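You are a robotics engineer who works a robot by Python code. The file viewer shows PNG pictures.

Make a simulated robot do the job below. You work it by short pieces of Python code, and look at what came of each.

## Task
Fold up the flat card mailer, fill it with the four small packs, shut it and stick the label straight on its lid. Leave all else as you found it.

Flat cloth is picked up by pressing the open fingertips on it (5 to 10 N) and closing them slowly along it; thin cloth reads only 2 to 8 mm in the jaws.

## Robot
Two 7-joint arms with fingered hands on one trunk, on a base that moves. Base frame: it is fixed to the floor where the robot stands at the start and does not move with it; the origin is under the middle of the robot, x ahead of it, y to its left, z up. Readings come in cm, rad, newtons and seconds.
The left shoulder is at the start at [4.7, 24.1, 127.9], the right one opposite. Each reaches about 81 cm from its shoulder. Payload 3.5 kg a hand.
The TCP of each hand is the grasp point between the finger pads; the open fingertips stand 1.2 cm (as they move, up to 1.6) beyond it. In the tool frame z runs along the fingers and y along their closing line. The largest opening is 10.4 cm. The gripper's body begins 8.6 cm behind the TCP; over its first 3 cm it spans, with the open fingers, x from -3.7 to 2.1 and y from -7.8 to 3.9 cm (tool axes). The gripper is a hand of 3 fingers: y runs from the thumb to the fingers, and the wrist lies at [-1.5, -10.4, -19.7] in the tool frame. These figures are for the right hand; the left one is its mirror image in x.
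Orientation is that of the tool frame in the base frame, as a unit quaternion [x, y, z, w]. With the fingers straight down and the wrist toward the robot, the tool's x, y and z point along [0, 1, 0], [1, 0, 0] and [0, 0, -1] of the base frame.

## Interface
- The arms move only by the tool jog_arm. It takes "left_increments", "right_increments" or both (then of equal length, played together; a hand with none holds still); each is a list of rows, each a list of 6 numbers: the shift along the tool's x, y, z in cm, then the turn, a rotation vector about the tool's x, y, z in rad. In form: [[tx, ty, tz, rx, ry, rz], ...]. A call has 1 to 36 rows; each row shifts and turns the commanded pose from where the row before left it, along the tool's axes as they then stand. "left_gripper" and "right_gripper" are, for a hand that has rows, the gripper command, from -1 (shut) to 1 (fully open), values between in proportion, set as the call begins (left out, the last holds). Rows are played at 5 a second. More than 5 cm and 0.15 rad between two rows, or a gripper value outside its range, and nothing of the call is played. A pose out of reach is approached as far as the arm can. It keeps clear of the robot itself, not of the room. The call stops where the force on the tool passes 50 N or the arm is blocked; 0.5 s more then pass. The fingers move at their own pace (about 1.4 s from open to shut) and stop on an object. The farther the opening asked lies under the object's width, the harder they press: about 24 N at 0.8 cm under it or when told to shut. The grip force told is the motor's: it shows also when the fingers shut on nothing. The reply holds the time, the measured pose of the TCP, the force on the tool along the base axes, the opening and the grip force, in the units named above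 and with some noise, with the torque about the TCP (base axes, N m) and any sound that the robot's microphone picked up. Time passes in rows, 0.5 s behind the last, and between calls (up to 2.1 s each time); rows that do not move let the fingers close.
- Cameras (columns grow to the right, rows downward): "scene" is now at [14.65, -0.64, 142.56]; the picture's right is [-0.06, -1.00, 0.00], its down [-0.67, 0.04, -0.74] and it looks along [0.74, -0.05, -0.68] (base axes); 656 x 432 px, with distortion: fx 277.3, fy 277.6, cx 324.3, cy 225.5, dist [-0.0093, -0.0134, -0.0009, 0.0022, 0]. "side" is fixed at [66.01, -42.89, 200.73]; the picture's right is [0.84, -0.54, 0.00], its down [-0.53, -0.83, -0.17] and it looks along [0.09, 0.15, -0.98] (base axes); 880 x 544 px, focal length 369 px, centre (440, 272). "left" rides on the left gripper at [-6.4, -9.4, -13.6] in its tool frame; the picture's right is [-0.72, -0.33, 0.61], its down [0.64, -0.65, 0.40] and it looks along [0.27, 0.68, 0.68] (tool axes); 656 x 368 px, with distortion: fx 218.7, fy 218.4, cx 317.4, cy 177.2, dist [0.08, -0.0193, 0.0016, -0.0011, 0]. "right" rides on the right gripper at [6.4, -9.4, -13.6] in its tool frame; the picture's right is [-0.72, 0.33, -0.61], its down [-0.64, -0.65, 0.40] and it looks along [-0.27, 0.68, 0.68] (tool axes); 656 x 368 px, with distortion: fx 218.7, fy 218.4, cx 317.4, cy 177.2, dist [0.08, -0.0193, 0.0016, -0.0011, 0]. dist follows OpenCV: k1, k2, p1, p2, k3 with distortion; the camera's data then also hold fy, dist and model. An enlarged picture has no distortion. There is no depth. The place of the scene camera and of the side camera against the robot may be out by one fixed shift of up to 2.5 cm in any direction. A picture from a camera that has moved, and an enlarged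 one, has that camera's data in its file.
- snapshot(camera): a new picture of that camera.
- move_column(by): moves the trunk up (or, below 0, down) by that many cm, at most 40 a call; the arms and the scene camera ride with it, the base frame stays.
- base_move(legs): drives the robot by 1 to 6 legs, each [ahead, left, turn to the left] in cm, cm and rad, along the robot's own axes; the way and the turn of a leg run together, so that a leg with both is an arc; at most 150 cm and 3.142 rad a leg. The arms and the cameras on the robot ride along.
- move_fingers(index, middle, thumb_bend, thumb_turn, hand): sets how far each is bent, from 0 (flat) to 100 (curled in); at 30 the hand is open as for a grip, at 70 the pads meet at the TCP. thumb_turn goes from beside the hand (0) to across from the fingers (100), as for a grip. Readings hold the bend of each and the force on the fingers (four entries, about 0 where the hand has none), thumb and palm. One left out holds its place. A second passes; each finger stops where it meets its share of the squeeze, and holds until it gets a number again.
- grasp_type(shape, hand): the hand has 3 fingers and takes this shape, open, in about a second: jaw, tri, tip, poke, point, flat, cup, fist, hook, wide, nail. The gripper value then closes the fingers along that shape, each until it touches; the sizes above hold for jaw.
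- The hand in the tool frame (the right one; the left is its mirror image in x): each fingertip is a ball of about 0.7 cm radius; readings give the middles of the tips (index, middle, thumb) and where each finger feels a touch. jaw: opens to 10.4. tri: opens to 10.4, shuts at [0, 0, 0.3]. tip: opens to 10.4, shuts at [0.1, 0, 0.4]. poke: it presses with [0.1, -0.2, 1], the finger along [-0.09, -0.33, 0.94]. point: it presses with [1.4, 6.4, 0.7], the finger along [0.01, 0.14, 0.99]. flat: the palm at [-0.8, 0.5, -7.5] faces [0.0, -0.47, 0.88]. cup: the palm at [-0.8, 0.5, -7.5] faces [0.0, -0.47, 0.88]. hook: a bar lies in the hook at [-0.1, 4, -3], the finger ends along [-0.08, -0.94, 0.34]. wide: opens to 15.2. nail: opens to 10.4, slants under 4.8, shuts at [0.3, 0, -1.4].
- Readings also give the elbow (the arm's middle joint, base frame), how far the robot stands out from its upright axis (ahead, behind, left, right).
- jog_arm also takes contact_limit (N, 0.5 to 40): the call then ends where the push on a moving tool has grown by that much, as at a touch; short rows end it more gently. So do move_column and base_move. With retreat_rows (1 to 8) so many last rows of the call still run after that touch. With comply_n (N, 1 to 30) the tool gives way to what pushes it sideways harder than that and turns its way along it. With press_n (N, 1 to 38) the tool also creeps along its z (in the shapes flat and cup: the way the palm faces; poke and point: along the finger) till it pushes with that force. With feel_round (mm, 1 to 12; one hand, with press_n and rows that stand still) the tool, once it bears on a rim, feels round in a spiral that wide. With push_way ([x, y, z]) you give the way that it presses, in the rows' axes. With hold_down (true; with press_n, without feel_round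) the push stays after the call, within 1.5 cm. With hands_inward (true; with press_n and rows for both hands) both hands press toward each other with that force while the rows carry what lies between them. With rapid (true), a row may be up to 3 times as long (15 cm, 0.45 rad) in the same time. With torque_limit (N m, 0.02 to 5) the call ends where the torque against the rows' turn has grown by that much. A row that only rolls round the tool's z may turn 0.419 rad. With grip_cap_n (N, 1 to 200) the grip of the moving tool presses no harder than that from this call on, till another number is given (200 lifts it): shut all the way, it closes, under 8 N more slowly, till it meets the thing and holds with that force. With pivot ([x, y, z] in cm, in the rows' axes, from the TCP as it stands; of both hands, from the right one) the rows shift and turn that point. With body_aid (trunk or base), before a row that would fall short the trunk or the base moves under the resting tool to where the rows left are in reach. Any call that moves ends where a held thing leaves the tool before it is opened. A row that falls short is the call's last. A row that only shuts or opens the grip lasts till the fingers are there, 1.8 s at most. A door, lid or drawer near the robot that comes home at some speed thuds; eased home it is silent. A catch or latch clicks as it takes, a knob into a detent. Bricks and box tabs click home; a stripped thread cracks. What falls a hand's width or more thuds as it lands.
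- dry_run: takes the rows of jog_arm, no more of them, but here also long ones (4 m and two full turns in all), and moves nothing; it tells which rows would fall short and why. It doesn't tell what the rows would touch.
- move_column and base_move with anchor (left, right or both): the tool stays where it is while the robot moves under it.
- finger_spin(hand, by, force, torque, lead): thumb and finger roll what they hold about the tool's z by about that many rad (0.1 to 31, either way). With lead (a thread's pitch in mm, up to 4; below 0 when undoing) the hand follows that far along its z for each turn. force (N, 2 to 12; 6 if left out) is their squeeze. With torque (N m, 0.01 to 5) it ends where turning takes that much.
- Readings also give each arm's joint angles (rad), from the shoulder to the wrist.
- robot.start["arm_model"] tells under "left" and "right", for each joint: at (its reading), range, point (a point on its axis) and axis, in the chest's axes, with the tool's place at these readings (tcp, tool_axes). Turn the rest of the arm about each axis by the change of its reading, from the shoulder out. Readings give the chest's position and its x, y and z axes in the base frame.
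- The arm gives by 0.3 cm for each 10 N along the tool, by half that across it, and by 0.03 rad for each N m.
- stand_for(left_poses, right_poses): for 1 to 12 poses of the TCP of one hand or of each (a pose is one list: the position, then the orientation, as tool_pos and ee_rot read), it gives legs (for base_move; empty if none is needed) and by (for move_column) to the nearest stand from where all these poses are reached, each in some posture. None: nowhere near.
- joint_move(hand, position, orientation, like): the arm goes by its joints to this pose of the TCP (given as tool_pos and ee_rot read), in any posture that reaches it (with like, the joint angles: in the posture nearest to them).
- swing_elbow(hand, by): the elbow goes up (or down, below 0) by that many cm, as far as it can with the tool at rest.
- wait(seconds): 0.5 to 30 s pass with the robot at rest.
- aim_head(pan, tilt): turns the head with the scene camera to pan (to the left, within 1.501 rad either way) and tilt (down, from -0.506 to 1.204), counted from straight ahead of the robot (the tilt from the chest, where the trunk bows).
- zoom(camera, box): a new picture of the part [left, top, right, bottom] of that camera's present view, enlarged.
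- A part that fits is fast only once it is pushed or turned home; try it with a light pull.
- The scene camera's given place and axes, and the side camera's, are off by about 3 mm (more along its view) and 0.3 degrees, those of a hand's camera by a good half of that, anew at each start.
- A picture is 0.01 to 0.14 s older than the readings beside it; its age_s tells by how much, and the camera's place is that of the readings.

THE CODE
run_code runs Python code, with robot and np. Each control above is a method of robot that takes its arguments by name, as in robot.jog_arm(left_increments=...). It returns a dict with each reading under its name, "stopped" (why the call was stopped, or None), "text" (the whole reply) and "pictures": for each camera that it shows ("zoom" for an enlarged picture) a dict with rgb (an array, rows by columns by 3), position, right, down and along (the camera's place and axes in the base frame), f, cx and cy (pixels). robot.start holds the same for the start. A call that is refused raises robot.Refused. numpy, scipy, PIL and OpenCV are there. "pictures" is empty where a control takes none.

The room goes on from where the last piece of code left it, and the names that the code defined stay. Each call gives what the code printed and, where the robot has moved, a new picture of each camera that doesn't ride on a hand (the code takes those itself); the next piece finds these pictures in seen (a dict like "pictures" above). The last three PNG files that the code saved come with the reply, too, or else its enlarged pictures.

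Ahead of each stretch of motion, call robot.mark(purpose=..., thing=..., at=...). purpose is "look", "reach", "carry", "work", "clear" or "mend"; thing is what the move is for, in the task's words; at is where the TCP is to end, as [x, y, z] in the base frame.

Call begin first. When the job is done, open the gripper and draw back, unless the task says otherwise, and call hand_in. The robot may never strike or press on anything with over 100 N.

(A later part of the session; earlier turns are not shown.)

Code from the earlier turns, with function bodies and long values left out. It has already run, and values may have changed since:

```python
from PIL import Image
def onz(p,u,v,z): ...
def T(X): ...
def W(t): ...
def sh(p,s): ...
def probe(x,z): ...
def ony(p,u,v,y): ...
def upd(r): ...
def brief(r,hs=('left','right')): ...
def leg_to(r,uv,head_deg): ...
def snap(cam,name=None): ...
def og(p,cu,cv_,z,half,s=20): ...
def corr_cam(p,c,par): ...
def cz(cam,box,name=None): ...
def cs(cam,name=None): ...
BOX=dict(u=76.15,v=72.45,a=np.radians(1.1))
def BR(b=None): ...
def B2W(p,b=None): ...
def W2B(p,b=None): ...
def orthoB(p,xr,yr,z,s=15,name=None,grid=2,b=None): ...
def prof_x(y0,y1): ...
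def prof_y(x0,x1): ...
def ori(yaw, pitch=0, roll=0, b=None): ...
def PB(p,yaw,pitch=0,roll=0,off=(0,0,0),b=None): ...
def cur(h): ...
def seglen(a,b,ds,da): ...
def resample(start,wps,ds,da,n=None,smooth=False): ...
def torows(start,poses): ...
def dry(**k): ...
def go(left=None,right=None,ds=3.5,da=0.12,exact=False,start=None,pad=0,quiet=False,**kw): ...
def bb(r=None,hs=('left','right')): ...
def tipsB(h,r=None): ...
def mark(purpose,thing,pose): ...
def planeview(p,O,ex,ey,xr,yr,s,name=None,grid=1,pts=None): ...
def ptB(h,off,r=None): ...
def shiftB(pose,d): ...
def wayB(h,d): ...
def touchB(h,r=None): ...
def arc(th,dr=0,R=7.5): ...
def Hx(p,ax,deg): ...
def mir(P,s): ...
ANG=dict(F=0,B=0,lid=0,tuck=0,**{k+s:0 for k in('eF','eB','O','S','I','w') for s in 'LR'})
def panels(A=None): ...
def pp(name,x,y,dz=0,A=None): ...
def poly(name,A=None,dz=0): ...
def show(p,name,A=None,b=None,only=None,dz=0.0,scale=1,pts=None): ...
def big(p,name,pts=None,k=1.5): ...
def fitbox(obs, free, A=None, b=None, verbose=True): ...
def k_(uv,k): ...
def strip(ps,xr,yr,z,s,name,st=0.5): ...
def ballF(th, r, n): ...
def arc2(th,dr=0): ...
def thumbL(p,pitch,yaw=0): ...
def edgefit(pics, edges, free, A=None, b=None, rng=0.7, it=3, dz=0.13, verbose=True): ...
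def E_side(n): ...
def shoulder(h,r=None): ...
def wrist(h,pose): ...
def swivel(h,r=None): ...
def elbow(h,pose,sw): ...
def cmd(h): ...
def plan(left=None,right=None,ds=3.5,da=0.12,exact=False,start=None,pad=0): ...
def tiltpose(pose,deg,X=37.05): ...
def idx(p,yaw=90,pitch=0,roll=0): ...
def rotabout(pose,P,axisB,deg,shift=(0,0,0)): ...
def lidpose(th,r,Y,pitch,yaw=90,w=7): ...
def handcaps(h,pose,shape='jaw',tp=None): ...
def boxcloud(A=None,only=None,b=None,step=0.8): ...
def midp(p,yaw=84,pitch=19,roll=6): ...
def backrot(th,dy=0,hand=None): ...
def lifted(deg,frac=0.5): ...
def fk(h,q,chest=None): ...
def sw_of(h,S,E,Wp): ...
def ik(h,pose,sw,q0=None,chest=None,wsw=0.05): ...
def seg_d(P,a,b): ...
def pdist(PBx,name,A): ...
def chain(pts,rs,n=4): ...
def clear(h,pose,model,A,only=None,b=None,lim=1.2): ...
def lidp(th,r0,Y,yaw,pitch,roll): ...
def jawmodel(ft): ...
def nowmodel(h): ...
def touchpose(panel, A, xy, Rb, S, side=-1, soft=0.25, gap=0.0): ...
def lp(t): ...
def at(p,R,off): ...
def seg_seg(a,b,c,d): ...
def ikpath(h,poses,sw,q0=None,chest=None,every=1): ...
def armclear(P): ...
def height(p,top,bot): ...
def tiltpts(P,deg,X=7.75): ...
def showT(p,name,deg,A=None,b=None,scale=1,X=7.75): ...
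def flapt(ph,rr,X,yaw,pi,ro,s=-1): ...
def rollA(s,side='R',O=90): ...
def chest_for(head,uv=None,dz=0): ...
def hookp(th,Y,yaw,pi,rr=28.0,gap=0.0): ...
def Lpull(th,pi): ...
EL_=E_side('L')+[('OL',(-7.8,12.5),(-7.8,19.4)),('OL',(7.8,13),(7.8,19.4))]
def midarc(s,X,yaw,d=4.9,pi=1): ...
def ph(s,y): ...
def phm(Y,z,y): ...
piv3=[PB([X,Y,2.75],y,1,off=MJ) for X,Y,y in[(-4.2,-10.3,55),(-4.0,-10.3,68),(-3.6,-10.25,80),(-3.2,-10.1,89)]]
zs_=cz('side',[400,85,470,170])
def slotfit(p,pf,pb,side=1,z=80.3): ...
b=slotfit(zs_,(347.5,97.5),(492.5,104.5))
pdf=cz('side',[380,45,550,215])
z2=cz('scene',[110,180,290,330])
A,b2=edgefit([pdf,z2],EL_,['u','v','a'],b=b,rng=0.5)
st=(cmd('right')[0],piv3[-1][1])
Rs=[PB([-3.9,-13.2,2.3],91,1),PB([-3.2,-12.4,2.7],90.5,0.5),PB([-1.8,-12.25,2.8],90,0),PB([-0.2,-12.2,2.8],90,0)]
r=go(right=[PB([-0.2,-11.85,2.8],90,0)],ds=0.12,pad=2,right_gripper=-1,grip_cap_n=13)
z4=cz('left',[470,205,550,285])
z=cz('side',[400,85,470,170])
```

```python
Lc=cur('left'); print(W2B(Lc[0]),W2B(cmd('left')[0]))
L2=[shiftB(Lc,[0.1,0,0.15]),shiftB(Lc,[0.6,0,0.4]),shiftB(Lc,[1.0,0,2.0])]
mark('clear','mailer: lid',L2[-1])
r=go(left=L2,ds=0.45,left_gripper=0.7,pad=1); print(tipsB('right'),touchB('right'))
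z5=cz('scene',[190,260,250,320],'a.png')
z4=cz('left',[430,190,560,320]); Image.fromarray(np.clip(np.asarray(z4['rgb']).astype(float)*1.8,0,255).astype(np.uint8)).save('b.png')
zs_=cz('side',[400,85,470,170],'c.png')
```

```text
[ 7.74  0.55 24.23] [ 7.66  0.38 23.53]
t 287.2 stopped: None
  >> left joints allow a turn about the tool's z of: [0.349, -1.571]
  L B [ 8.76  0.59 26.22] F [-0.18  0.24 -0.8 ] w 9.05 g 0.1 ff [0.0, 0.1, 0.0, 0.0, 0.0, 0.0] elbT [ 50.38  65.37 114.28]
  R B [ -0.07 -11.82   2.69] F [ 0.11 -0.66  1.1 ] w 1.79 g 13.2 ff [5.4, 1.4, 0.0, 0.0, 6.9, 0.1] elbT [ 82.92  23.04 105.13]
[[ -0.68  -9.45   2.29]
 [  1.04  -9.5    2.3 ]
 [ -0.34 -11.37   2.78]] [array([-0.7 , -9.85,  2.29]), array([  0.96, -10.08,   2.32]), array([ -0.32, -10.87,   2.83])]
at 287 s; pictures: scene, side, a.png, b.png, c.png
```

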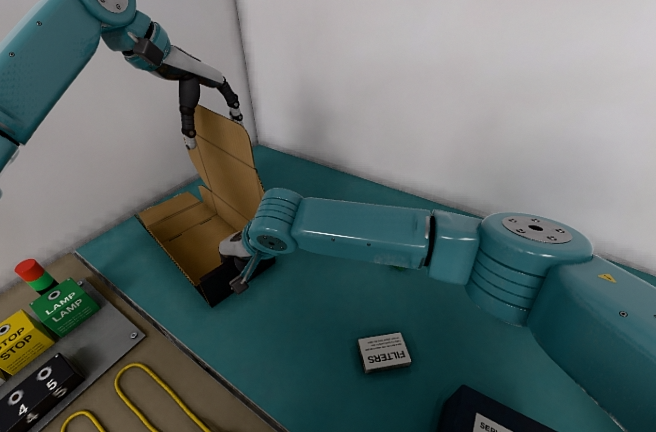

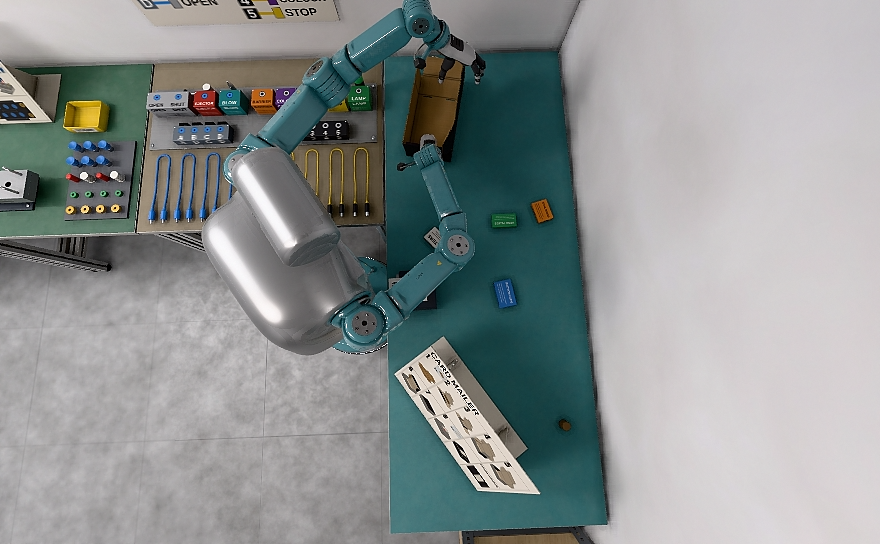

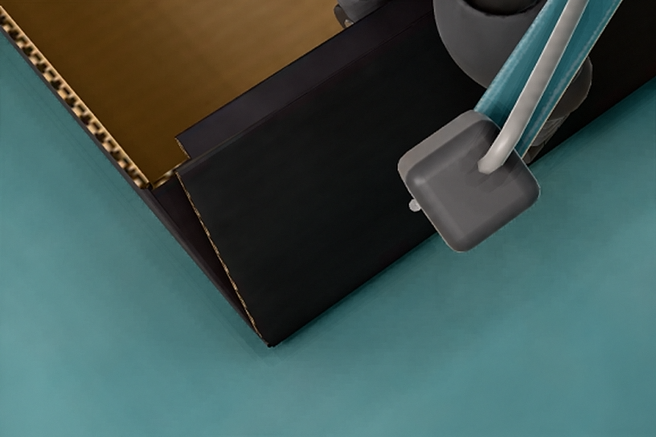

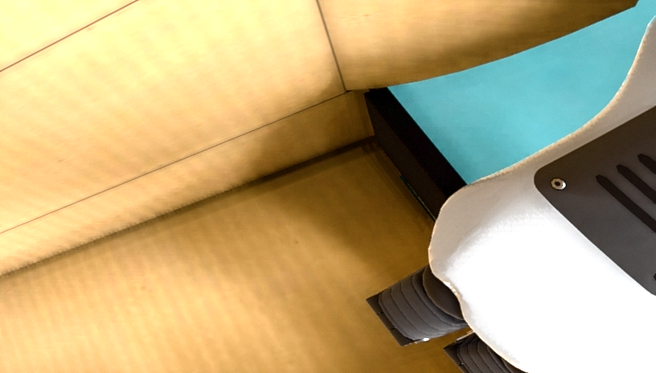

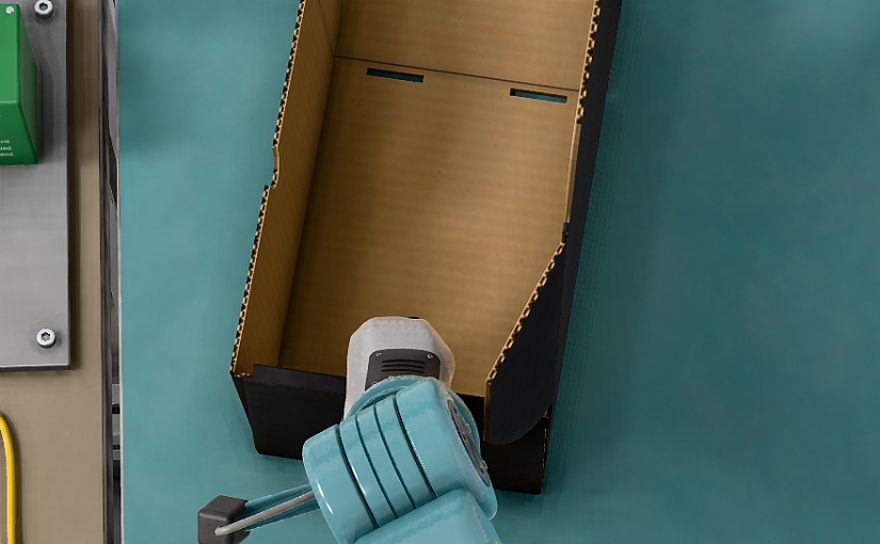

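```python
b=slotfit(zs_,(395,75.5),(538.5,95.5)); BOX.update(b); ANG.update(B=90,lid=1,F=82)
print(tipsB('right'),touchB('right'),W2B(cur('left')[0]))
LI=np.array([-0.58,2.26,0.4]); LT=np.array([0,-2.3,0.3])
c=W2B(cur('left')[0])
Lk=[PB([c[0]-0.2,c[1],31.3],6,3),PB([1,-0.5,31.2],4,11),PB([-9,-5.5,21],1,26),PB([-7.6,-11.2,12],0,37,off=LI),PB([-6.9,-11.5,9.6],0,40,off=LI)]
print(W2B(Lk[-1][0]+Lk[-1][1].apply(LT)))
ikpath('left',Lk,70); dry(left=Lk,ds=3,da=0.12)
mark('reach','mailer: front wall and right spine',Lk[-1])
r=go(left=Lk,ds=2.6,da=0.11,left_gripper=-0.4); print(tipsB('left'),touchB('left'),touchB('right'))
z5=cz('scene',[160,240,270,330]); show(z5,'a.png',ANG,only=['F','OR','SR','IR'],scale=1.3)
pl=cz('left',[170,90,450,300]); show(pl,'b.png',ANG,only=['F','OR','SR','IR'],scale=1.3)
zs_=cz('side',[400,85,470,170]); show(zs_,'c.png',ANG,only=['base','F','OR','SR','IR'])
```

```text
len 8.1 u,v,a [77.58 73.63] -8.86
[[ -1.02 -10.75   2.29]
 [  0.69 -10.64   2.3 ]
 [ -0.5  -12.63   2.78]] [array([ -1.  , -11.15,   2.29]), array([  0.67, -11.22,   2.32]), array([ -0.52, -12.13,   2.83])] [ 7.37  0.17 26.22]
[-10.46 -10.92   6.75]
0 q [ 1.95  0.37 -1.2   0.76  1.59 -1.33 -0.3 ] err 0.0 sw 70 elbT [ 49.  65. 119.] wrT [ 73.  75. 130.] board/disp (62.6, 45.1)
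1 q [ 1.86  0.72 -1.17  1.28  1.65 -1.21 -0.18] err 0.0 sw 70 elbT [ 40.  70. 116.] wrT [ 65.  76. 129.] board/disp (62.6, 45.1)
2 q [ 1.    1.19 -0.6   1.96  1.65 -0.81 -0.25] err 0.0 sw 70 elbT [ 24.  69. 106.] wrT [ 50.  74. 114.] board/disp (62.6, 45.1)
3 q [ 0.28  1.08 -0.25  2.1   1.61 -0.46 -0.55] err 0.0 sw 70 elbT [19. 64. 98.] wrT [ 47.  69. 100.] board/disp (62.6, 45.1)
4 q [ 0.26  1.04 -0.31  2.04  1.73 -0.38 -0.76] err 0.0 sw 70 elbT [19. 64. 97.] wrT [47. 69. 97.] board/disp (62.6, 45.1)
14 rows: every row is in reach
left fingertips at the last pose, as now bent (base frame): [[94.0, 14.4, 91.4], [95.1, 15.7, 91.4], [88.4, 20.1, 84.8]]
t 290.8 stopped: None
  >> left joints allow a turn about the tool's z of: [3.316, 0.0]
  L B [ -8.84 -10.77   8.46] F [ 0.2  -0.22 -1.  ] w 3.06 g 0.0 ff [0.0, 0.0, 0.1, 0.1, 0.0, 0.0] elbT [19.39 64.13 98.1 ]
  R B [ -0.18 -13.05   2.69] F [0.67 0.6  0.7 ] w 1.78 g 13.4 ff [5.6, 1.6, 0.0, 0.0, 6.9, 0.1] elbT [ 82.92  23.04 105.13]
[[ -6.89 -11.37   9.63]
 [ -6.87  -9.71   9.52]
 [-10.44 -10.74   6.82]] [] [array([ -1.02, -11.19,   2.3 ]), array([  0.66, -11.31,   2.32]), array([ -0.48, -12.09,   2.76])]
at 291 s; pictures: scene, side, a.png, b.png, c.png
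```

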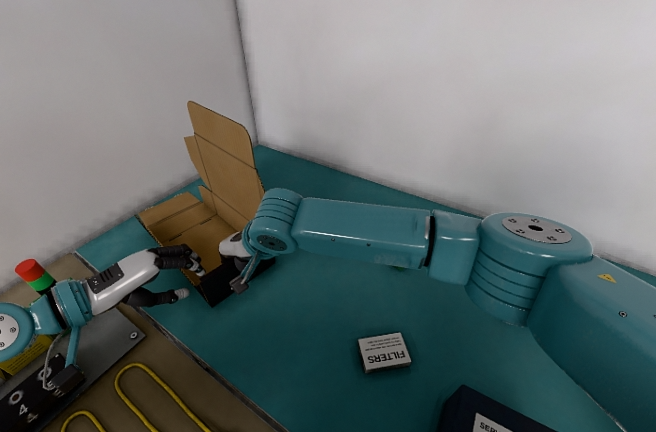

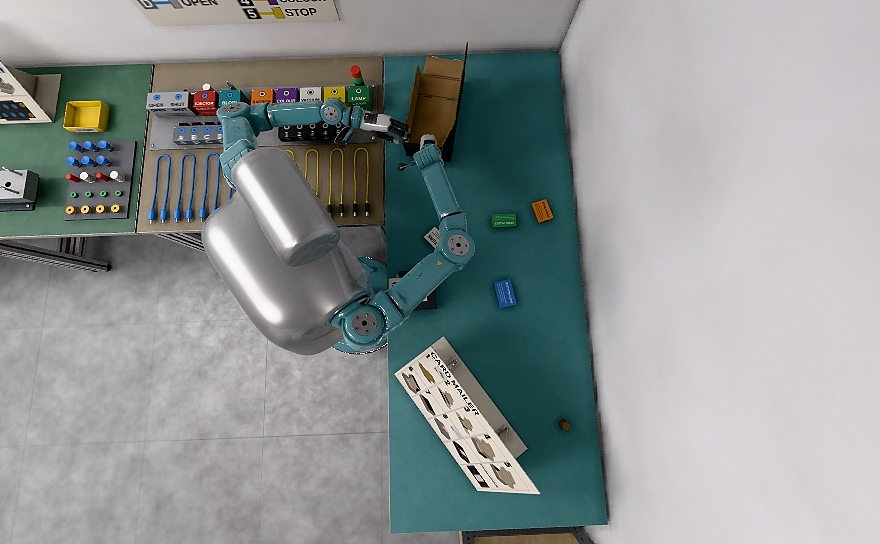

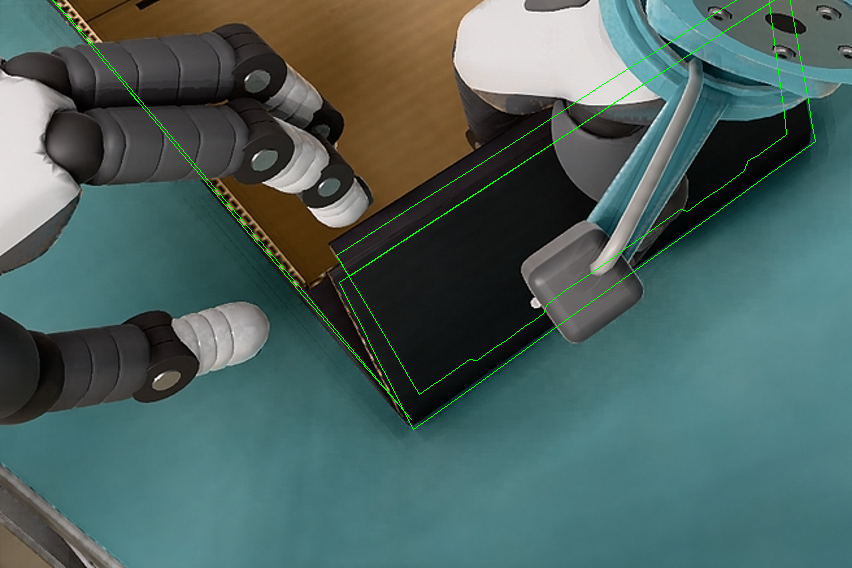

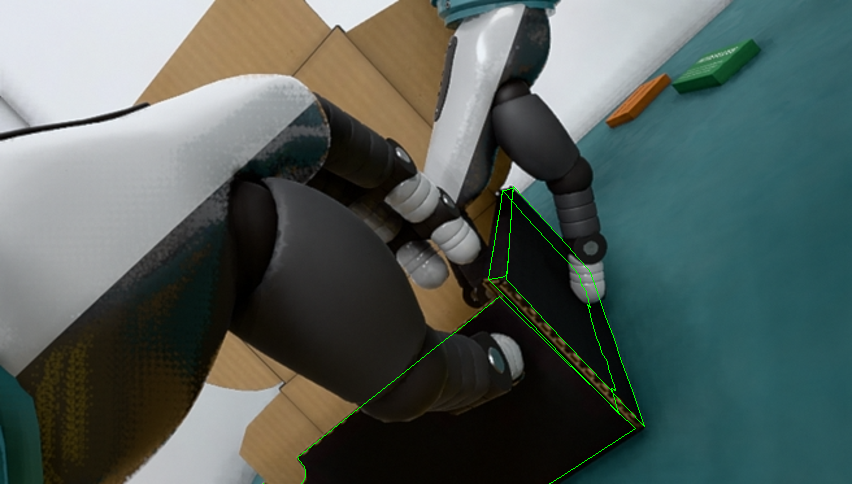

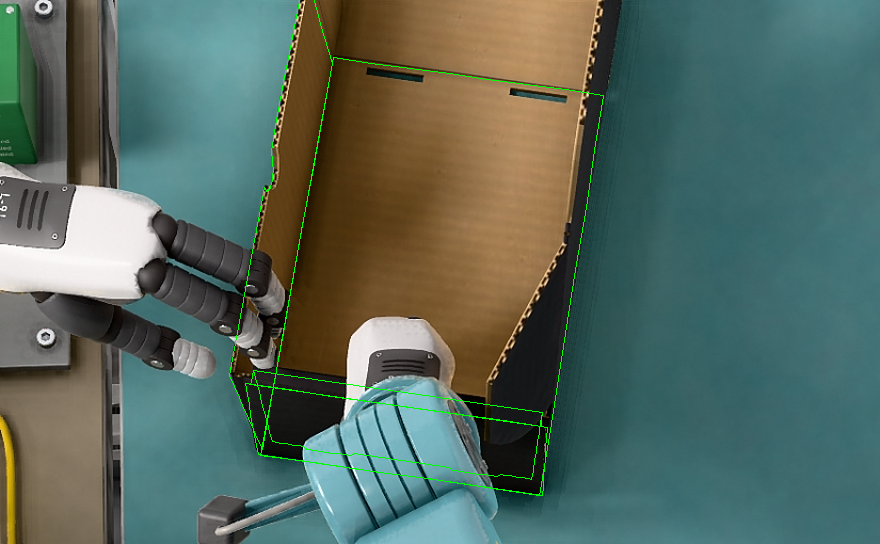

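```python
Lf=PB([-5.05,-11.62,9.55],0,40,off=LI)
mark('work','mailer: front wall upright, press the right spine down',Lf)
r=go(left=[Lf],ds=0.4,contact_limit=14); print(tipsB('left'),touchB('left'),touchB('right'))
z5=cz('scene',[190,260,250,320],'a.png'); pl=cz('left',[270,130,400,260],'b.png')
```

```text
t 292.3 stopped: None
  >> left joints allow a turn about the tool's z of: [3.316, 0.0]
  L B [ -7.2  -10.94   8.48] F [-3.51  0.49  1.1 ] w 3.16 g 0.0 ff [0.0, 0.0, 0.0, 0.0, 3.4, 0.1] elbT [20.89 64.6  97.85]
  R B [ -0.01 -13.07   2.64] F [3.08 0.6  0.1 ] w 1.78 g 12.5 ff [5.9, 1.6, 0.0, 0.1, 7.0, 0.0] elbT [ 83.02  23.07 104.76]
[[ -5.24 -11.54   9.64]
 [ -5.23  -9.88   9.53]
 [ -8.95 -10.95   6.66]] [None, None, array([ -8.34, -10.95,   6.75])] [array([ -0.82, -11.26,   2.27]), array([  0.85, -11.22,   2.27]), array([ -0.32, -12.12,   2.73])]
at 292 s; pictures: scene, side, a.png, b.png
```

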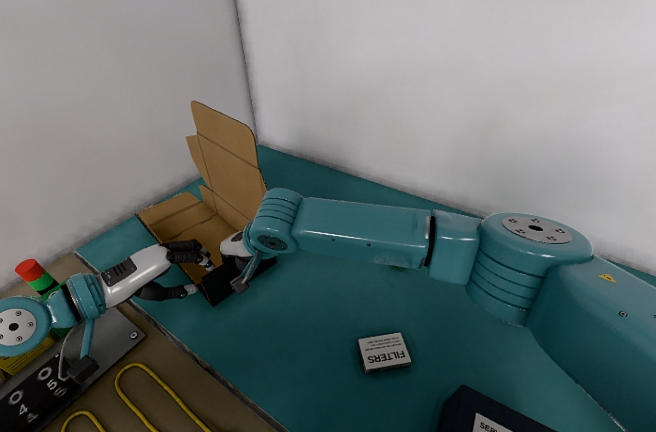

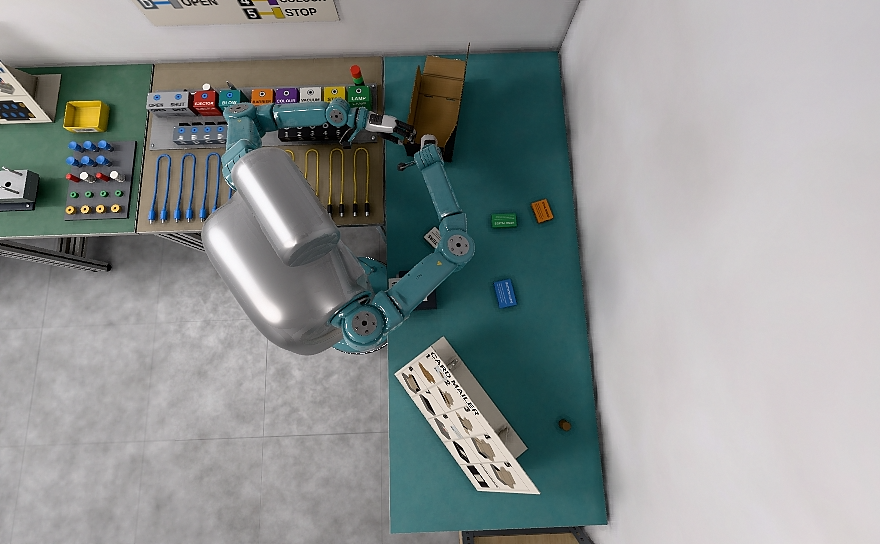

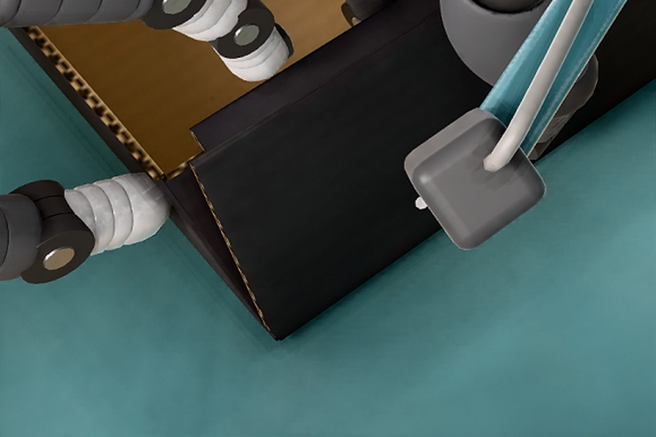

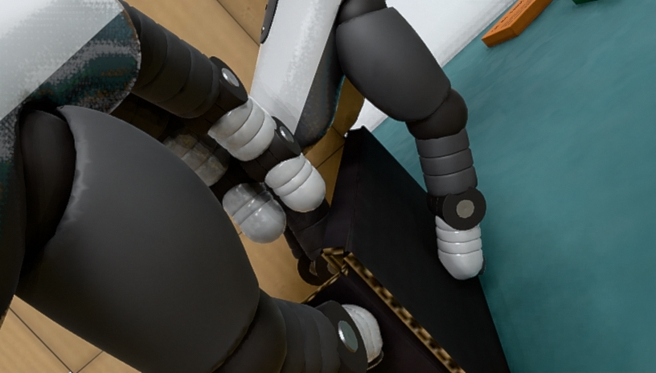

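```python
Lf2=PB([-3.9,-11.62,9.35],0,40,off=LI)
r=go(left=[Lf2],ds=0.2,contact_limit=11); print(tipsB('left'),touchB('left'),touchB('right'))
z5=cz('scene',[190,260,250,320],'a.png'); pl=cz('left',[270,130,400,260],'b.png'); zs_=cz('side',[400,85,470,170]); show(zs_,'c.png',ANG,only=['base','F','OR','SR','IR'])
```

```text
t 294.0 stopped: None
  >> left joints allow a turn about the tool's z of: [3.316, 0.0]
  L B [ -6.32 -11.11   8.35] F [-10.97   0.14   3.4 ] w 3.23 g 0.0 ff [0.1, 0.0, 0.0, 0.1, 10.9, 0.1] elbT [21.75 64.82 96.97]
  R B [  0.33 -13.04   2.75] F [10.22  0.4   0.2 ] w 1.75 g 12.9 ff [5.8, 1.6, 0.1, 0.0, 7.8, 0.0] elbT [ 83.01  23.37 104.94]
[[ -4.36 -11.71   9.5 ]
 [ -4.34 -10.05   9.39]
 [ -8.09 -11.11   6.54]] [None, None, array([ -7.52, -10.96,   6.63])] [array([ -0.43, -11.16,   2.35]), array([  1.29, -11.19,   2.34]), array([  0.24, -12.02,   2.82])]
at 294 s; pictures: scene, side, a.png, b.png, c.png
```

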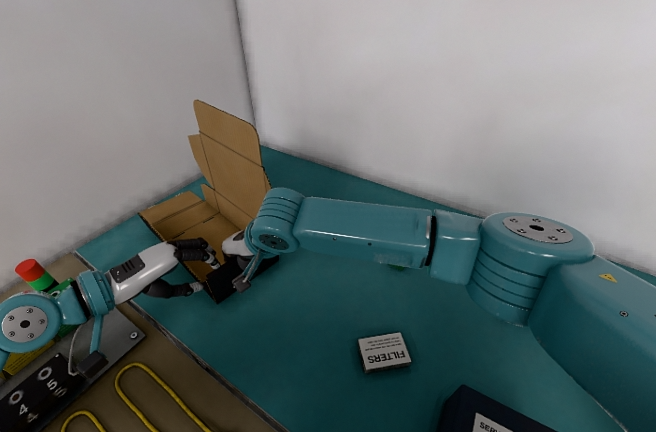

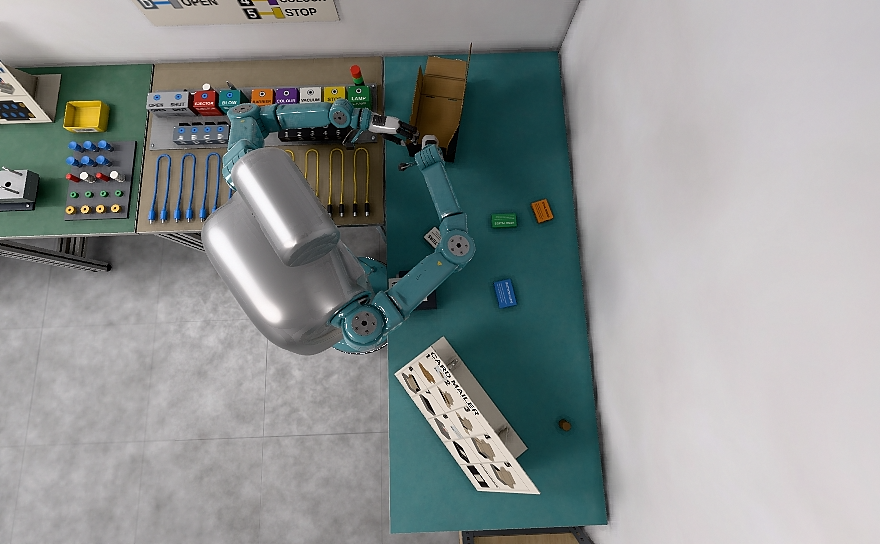

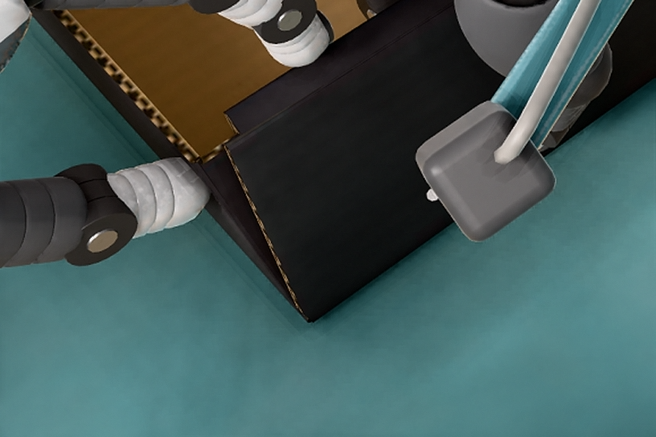

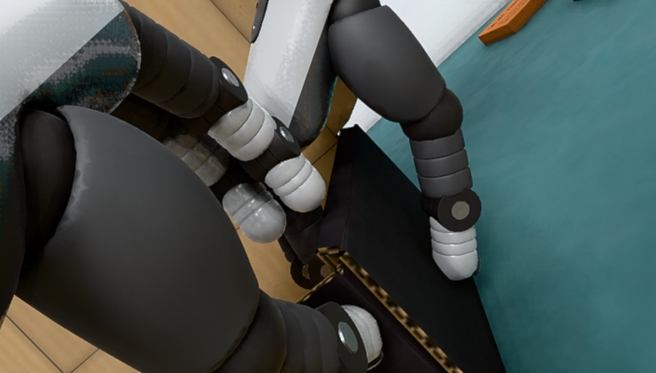

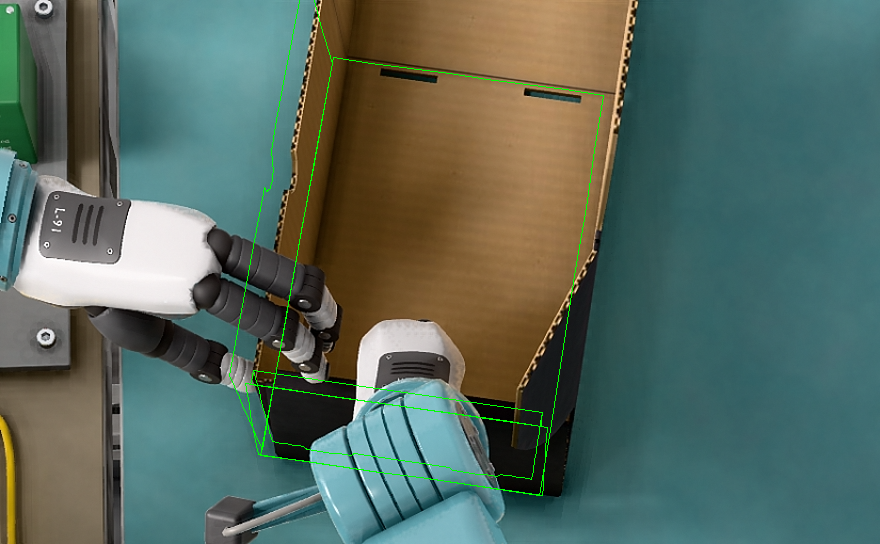

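```python
import inspect
zs_=cz('side',[400,85,470,170]); Image.fromarray(np.asarray(zs_['rgb']).astype(np.uint8)).save('a.png')
pl=cs('left'); Image.fromarray(np.asarray(pl['rgb']).astype(np.uint8)).resize((1312,736),Image.BICUBIC).save('b.png')
pr=cs('right'); Image.fromarray(np.asarray(pr['rgb']).astype(np.uint8)).resize((1312,736),Image.BICUBIC).save('c.png')
print(BOX,ANG)
print(tipsB('left'),tipsB('right'),touchB('left'),touchB('right'))
```

```text
{'u': np.float64(77.57958170513305), 'v': np.float64(73.6280094749674), 'a': np.float64(-0.15460624702886563)} {'F': 82, 'B': 90, 'lid': 1, 'tuck': 0, 'eFL': 0, 'eFR': 90, 'eBL': 0, 'eBR': 90, 'OL': 0, 'OR': 90, 'SL': 0, 'SR': 65, 'IL': 0, 'IR': 115, 'wL': 0, 'wR': 22}
[[ -4.36 -11.71   9.5 ]
 [ -4.34 -10.05   9.39]
 [ -8.09 -11.11   6.54]] [[ -0.34 -10.68   2.34]
 [  1.27 -10.51   2.32]
 [  0.33 -12.61   2.9 ]] [None, None, array([ -7.52, -10.96,   6.63])] [array([ -0.43, -11.16,   2.35]), array([  1.29, -11.19,   2.34]), array([  0.24, -12.02,   2.82])]
at 294 s; pictures: a.png, b.png, c.png
```

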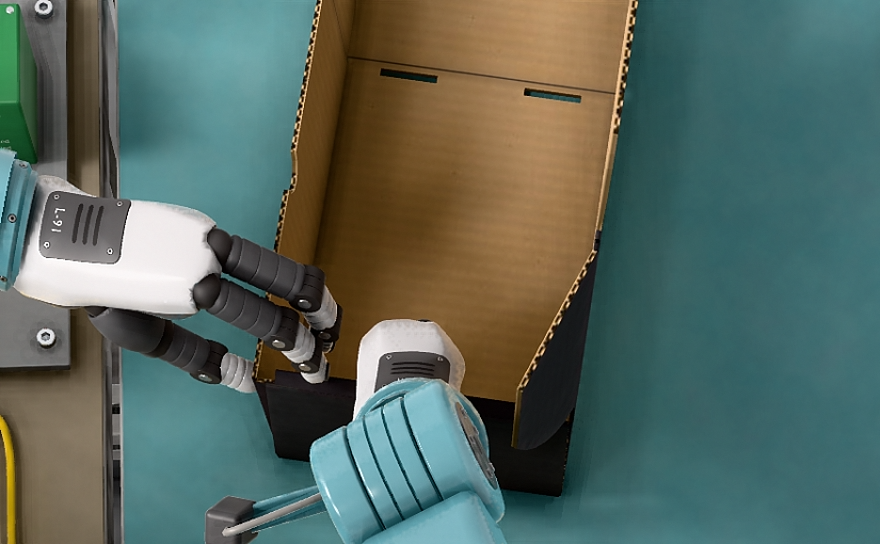

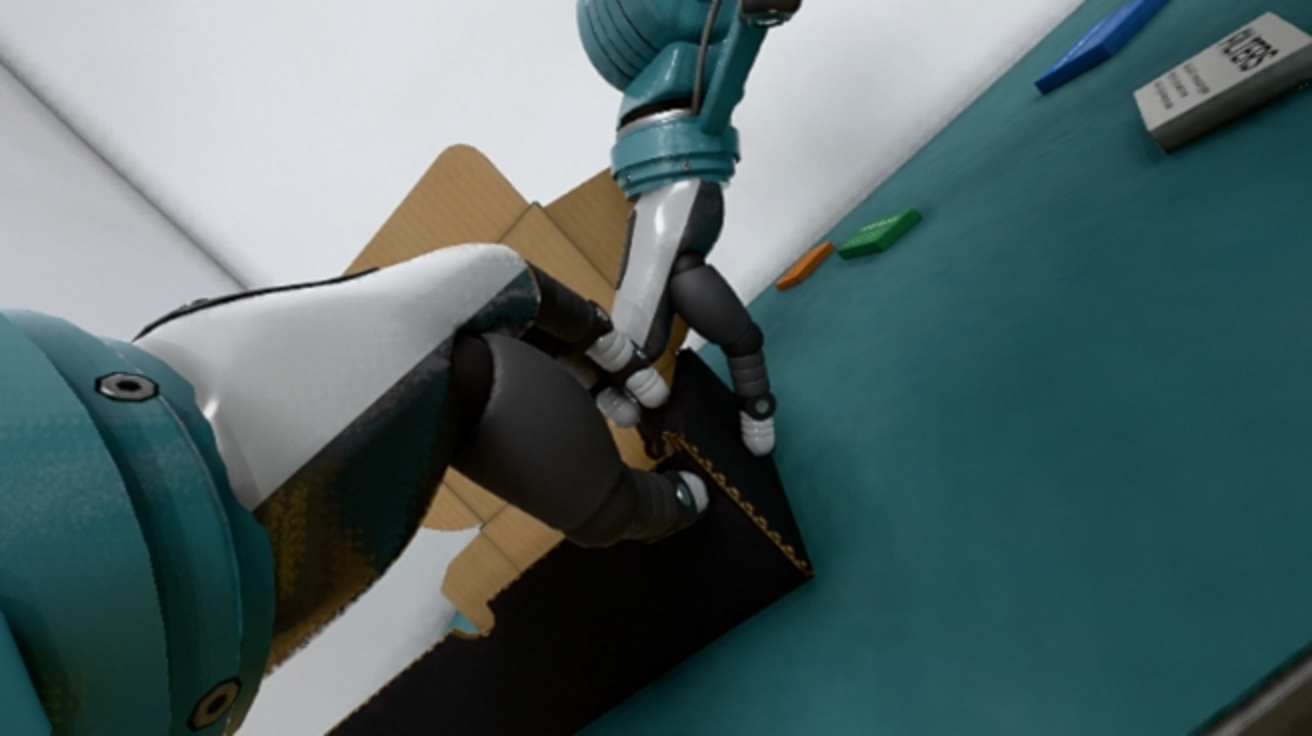

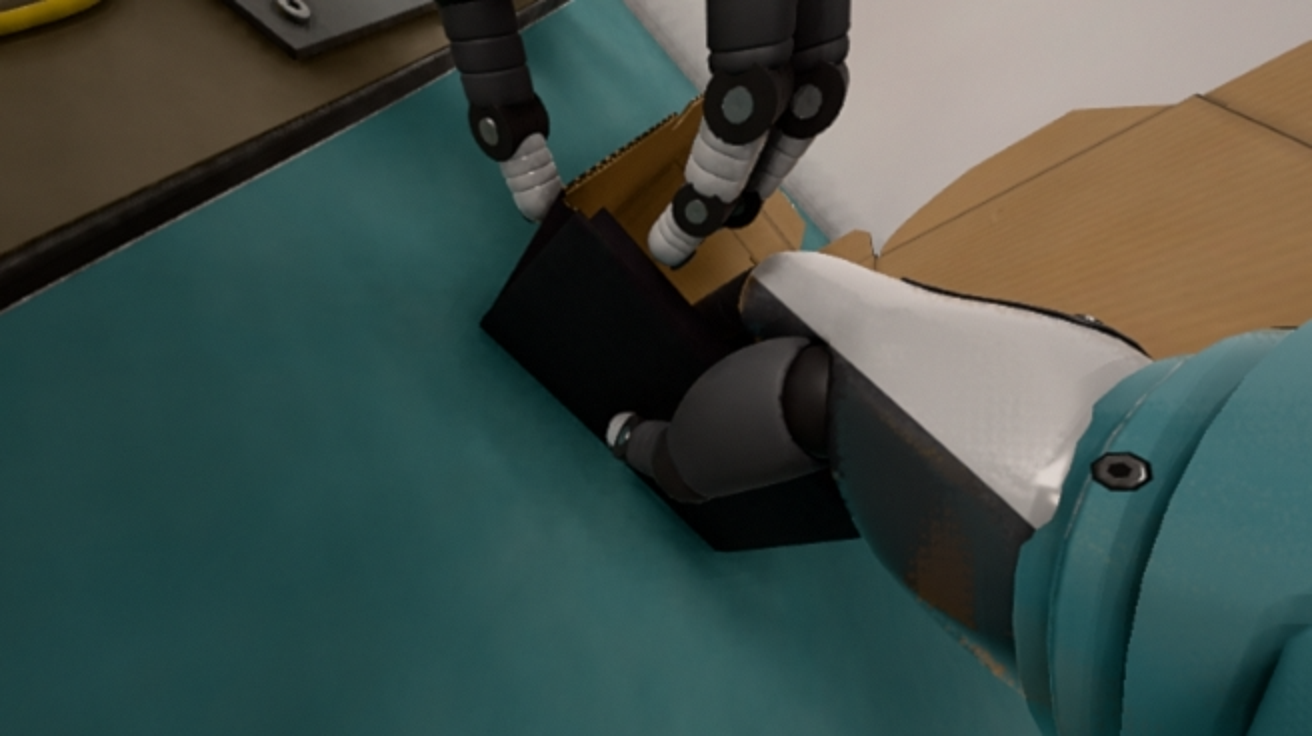

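```python
BOX=slotfit(zs_,(408.5,76),(552.5,95.5))
zl=cz('left',[300,180,430,300]); zr=cz('right',[225,70,365,200]); zc=cz('scene',[200,130,420,300])
for p,n in ((zl,'a.png'),(zr,'b.png'),(zc,'c.png')): Image.fromarray(np.asarray(p['rgb']).astype(np.uint8)).point(lambda v:255*(v/255)**0.55).save(n)
```

```text
len 8.12 u,v,a [78.39 73.6 ] -8.61
at 294 s; pictures: a.png, b.png, c.png
```

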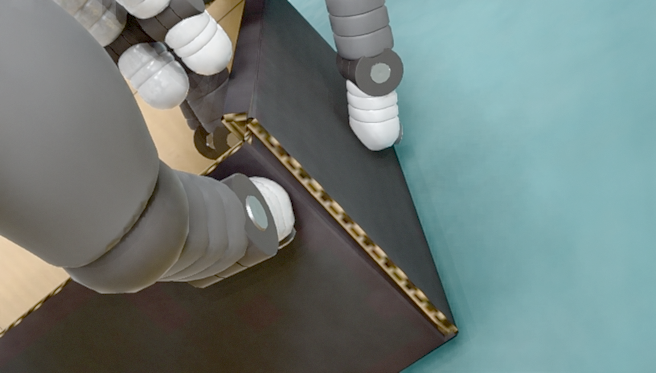

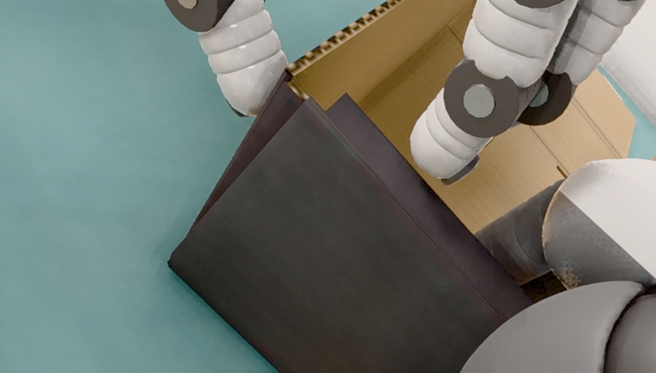

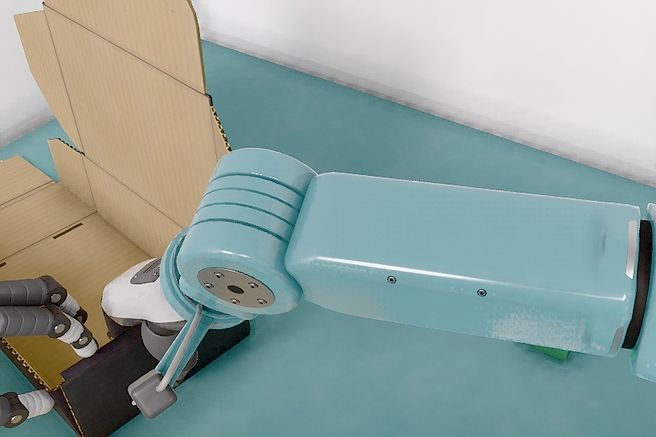

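```python
Mn=nowmodel('right')
for k,v in Mn.items(): print(k,np.round(v,2).tolist())
A=dict(ANG,SR=50,IR=130)
for dz in (0,-0.7,-1.35):
    print(dz,clear('right',shiftB(cur('right'),[0,0,dz]),Mn,A,only=['SR','IR','OR','B','lid','wR','F']))
print(tipsB('right'),tipsB('left'))
```

```text
index [[0.45, 2.41, 0.4, 0.72], [0.52, 2.84, -0.54, 0.79], [0.58, 3.28, -1.48, 0.86], [0.65, 3.71, -2.42, 0.93], [0.71, 4.14, -3.36, 1.0], [0.79, 3.91, -4.44, 1.04], [0.86, 3.67, -5.53, 1.08], [0.93, 3.44, -6.61, 1.11], [1.0, 3.2, -7.7, 1.15]]
middle [[-1.17, 2.43, 0.43, 0.72], [-1.15, 3.17, -0.48, 0.79], [-1.13, 3.92, -1.4, 0.86], [-1.11, 4.66, -2.31, 0.93], [-1.09, 5.4, -3.23, 1.0], [-1.07, 4.85, -4.34, 1.04], [-1.04, 4.3, -5.46, 1.08], [-1.02, 3.75, -6.58, 1.11], [-1.0, 3.2, -7.7, 1.15]]
thumb [[-0.04, 0.42, -0.15, 0.75], [0.03, -0.44, -0.98, 0.85], [0.1, -1.31, -1.8, 0.95], [0.18, -2.17, -2.63, 1.05], [0.25, -3.03, -3.46, 1.15], [0.34, -2.82, -4.84, 1.24], [0.42, -2.62, -6.23, 1.32], [0.51, -2.41, -7.61, 1.41], [0.6, -2.2, -9.0, 1.5]]
body [[0.0, 0.9, -9.0, 2.3], [-0.12, -0.32, -9.95, 2.4], [-0.25, -1.55, -10.9, 2.5], [-0.38, -2.78, -11.85, 2.6], [-0.5, -4.0, -12.8, 2.7], [-0.62, -4.58, -13.23, 2.92], [-0.75, -5.15, -13.65, 3.15], [-0.88, -5.72, -14.08, 3.38], [-1.0, -6.3, -14.5, 3.6], [-1.12, -7.32, -15.8, 3.9], [-1.25, -8.35, -17.1, 4.2], [-1.38, -9.38, -18.4, 4.5], [-1.5, -10.4, -19.7, 4.8], [3.0, -8.0, -15.0, 1.3], [4.7, -8.9, -14.6, 1.75], [6.4, -9.8, -14.2, 2.2]]
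0 index6/SR:0.81i index0/IR:-0.07o index0/OR:0.45i middle0/IR:0.10o middle0/OR:0.62i thumb0/IR:0.24i thumb0/OR:-0.29o body8/wR:0.88i
-0.7 index7/SR:0.62i index0/IR:-0.07o index0/OR:0.45i middle7/SR:1.08i middle0/IR:0.10o middle0/OR:0.62i thumb0/IR:0.24i thumb0/OR:-0.29o body0/SR:0.59o body0/IR:0.59i body0/OR:0.96o body8/wR:0.89i
-1.35 index7/SR:0.53i index0/IR:-0.07o index0/OR:0.45i index/table:0.27 middle8/SR:0.71i middle0/IR:0.10o middle0/OR:0.62i middle/table:0.25 thumb0/IR:0.24i thumb0/OR:-0.29o body0/SR:-0.04o body0/IR:-0.04i body0/OR:0.31o body8/wR:0.90i
[[ -1.2  -10.78   2.34]
 [  0.42 -10.61   2.32]
 [ -0.54 -12.71   2.9 ]] [[ -5.22 -11.79   9.5 ]
 [ -5.2  -10.13   9.39]
 [ -8.94 -11.18   6.54]]
at 294 s; pictures: none, as the robot has not moved
```

```python
p0=cmd('right'); piv=np.array([-0.5,-11.7,2.5])
p1=rotabout(p0,piv,[1,0,0],-6,shift=(0,0,-0.9))
print(W2B(p1[0]), (BR().inv()*p1[1]).apply([0,0,1]))
print(clear('right',shiftB(p1,[0,0,-0.4]),Mn,A,only=['SR','IR','OR','B','lid','wR','F']))
dry(right=p1,ds=0.3,da=0.03)
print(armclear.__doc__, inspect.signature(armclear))
```

```text
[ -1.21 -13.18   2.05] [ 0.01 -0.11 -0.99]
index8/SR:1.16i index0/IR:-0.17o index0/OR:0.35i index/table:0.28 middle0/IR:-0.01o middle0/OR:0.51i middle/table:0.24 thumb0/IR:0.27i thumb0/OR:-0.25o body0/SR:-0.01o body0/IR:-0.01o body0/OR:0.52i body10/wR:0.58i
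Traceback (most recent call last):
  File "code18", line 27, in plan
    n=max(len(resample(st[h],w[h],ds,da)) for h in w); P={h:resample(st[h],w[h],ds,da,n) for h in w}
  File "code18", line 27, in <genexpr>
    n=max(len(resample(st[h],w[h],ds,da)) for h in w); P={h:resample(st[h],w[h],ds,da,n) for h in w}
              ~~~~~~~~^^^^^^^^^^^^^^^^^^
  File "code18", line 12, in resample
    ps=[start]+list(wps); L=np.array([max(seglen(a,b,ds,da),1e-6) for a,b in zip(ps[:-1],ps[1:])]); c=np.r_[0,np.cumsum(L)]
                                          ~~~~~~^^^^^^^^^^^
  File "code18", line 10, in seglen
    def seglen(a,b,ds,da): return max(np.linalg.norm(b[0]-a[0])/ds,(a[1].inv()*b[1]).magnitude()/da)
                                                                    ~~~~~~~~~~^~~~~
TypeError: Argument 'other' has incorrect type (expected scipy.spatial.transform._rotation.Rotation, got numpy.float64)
at 294 s; pictures: scene, side
```

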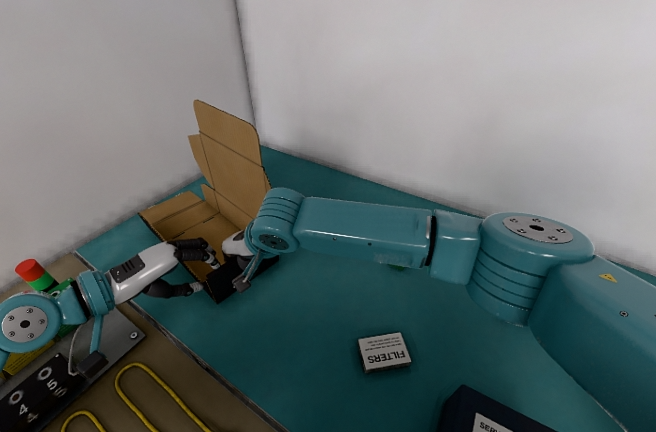

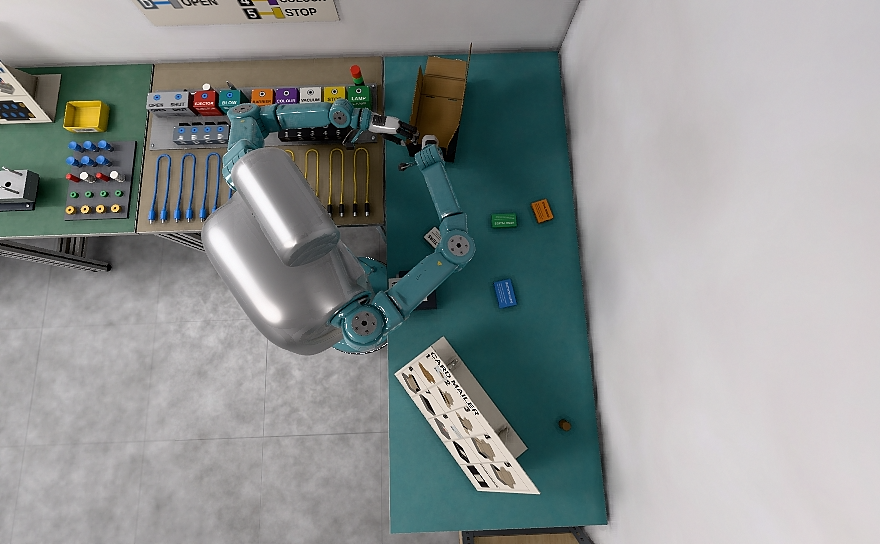

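```python
print(W2B(cmd('right')[0]),W2B(cur('right')[0]),W2B(cmd('left')[0]),W2B(cur('left')[0]))
mark('work','mailer',p1)
r=go(right=[p1],ds=0.3,da=0.03,pad=3,grip_cap_n=8,press_n=14,hold_down=True,push_way=wayB('right',[0,0,-1]))
print(tipsB('right'),touchB('right'),tipsB('left'))
zl=cz('left',[300,180,430,300]); zr=cz('right',[215,60,365,200])
for p,n in ((zl,'a.png'),(zr,'b.png')): Image.fromarray(np.asarray(p['rgb']).astype(np.uint8)).point(lambda v:255*(v/255)**0.55).save(n)
```

```text
[ -1.21 -13.22   2.79] [ -0.54 -13.14   2.75] [ -6.75 -11.18   8.27] [ -7.18 -11.19   8.35]
t 295.5 stopped: None
  >> right joints allow a turn about the tool's z of: [1.047, -0.698]
  L B [ -6.9  -11.27   8.04] F [-4.94  1.51 -1.3 ] w 3.03 g 0.2 ff [0.1, 0.0, 0.1, 0.0, 4.8, 0.0] elbT [21.74 64.75 97.09]
  R B [ -0.98 -13.02   1.64] F [ 4.17 -1.25 15.  ] w 1.6 g 7.9 ff [9.8, 2.8, 0.0, 0.1, 6.5, 0.1] elbT [ 81.27  24.99 105.08]
[[ -1.65 -10.81   1.04]
 [ -0.13 -10.69   0.99]
 [ -1.1  -12.84   1.6 ]] [array([ -1.98, -10.98,   0.6 ]), array([ -0.11, -10.98,   0.39]), array([ -1.17, -12.37,   1.51])] [[ -4.94 -11.88   9.2 ]
 [ -4.92 -10.22   9.08]
 [ -8.52 -11.26   6.32]]
at 296 s; pictures: scene, side, a.png, b.png
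```

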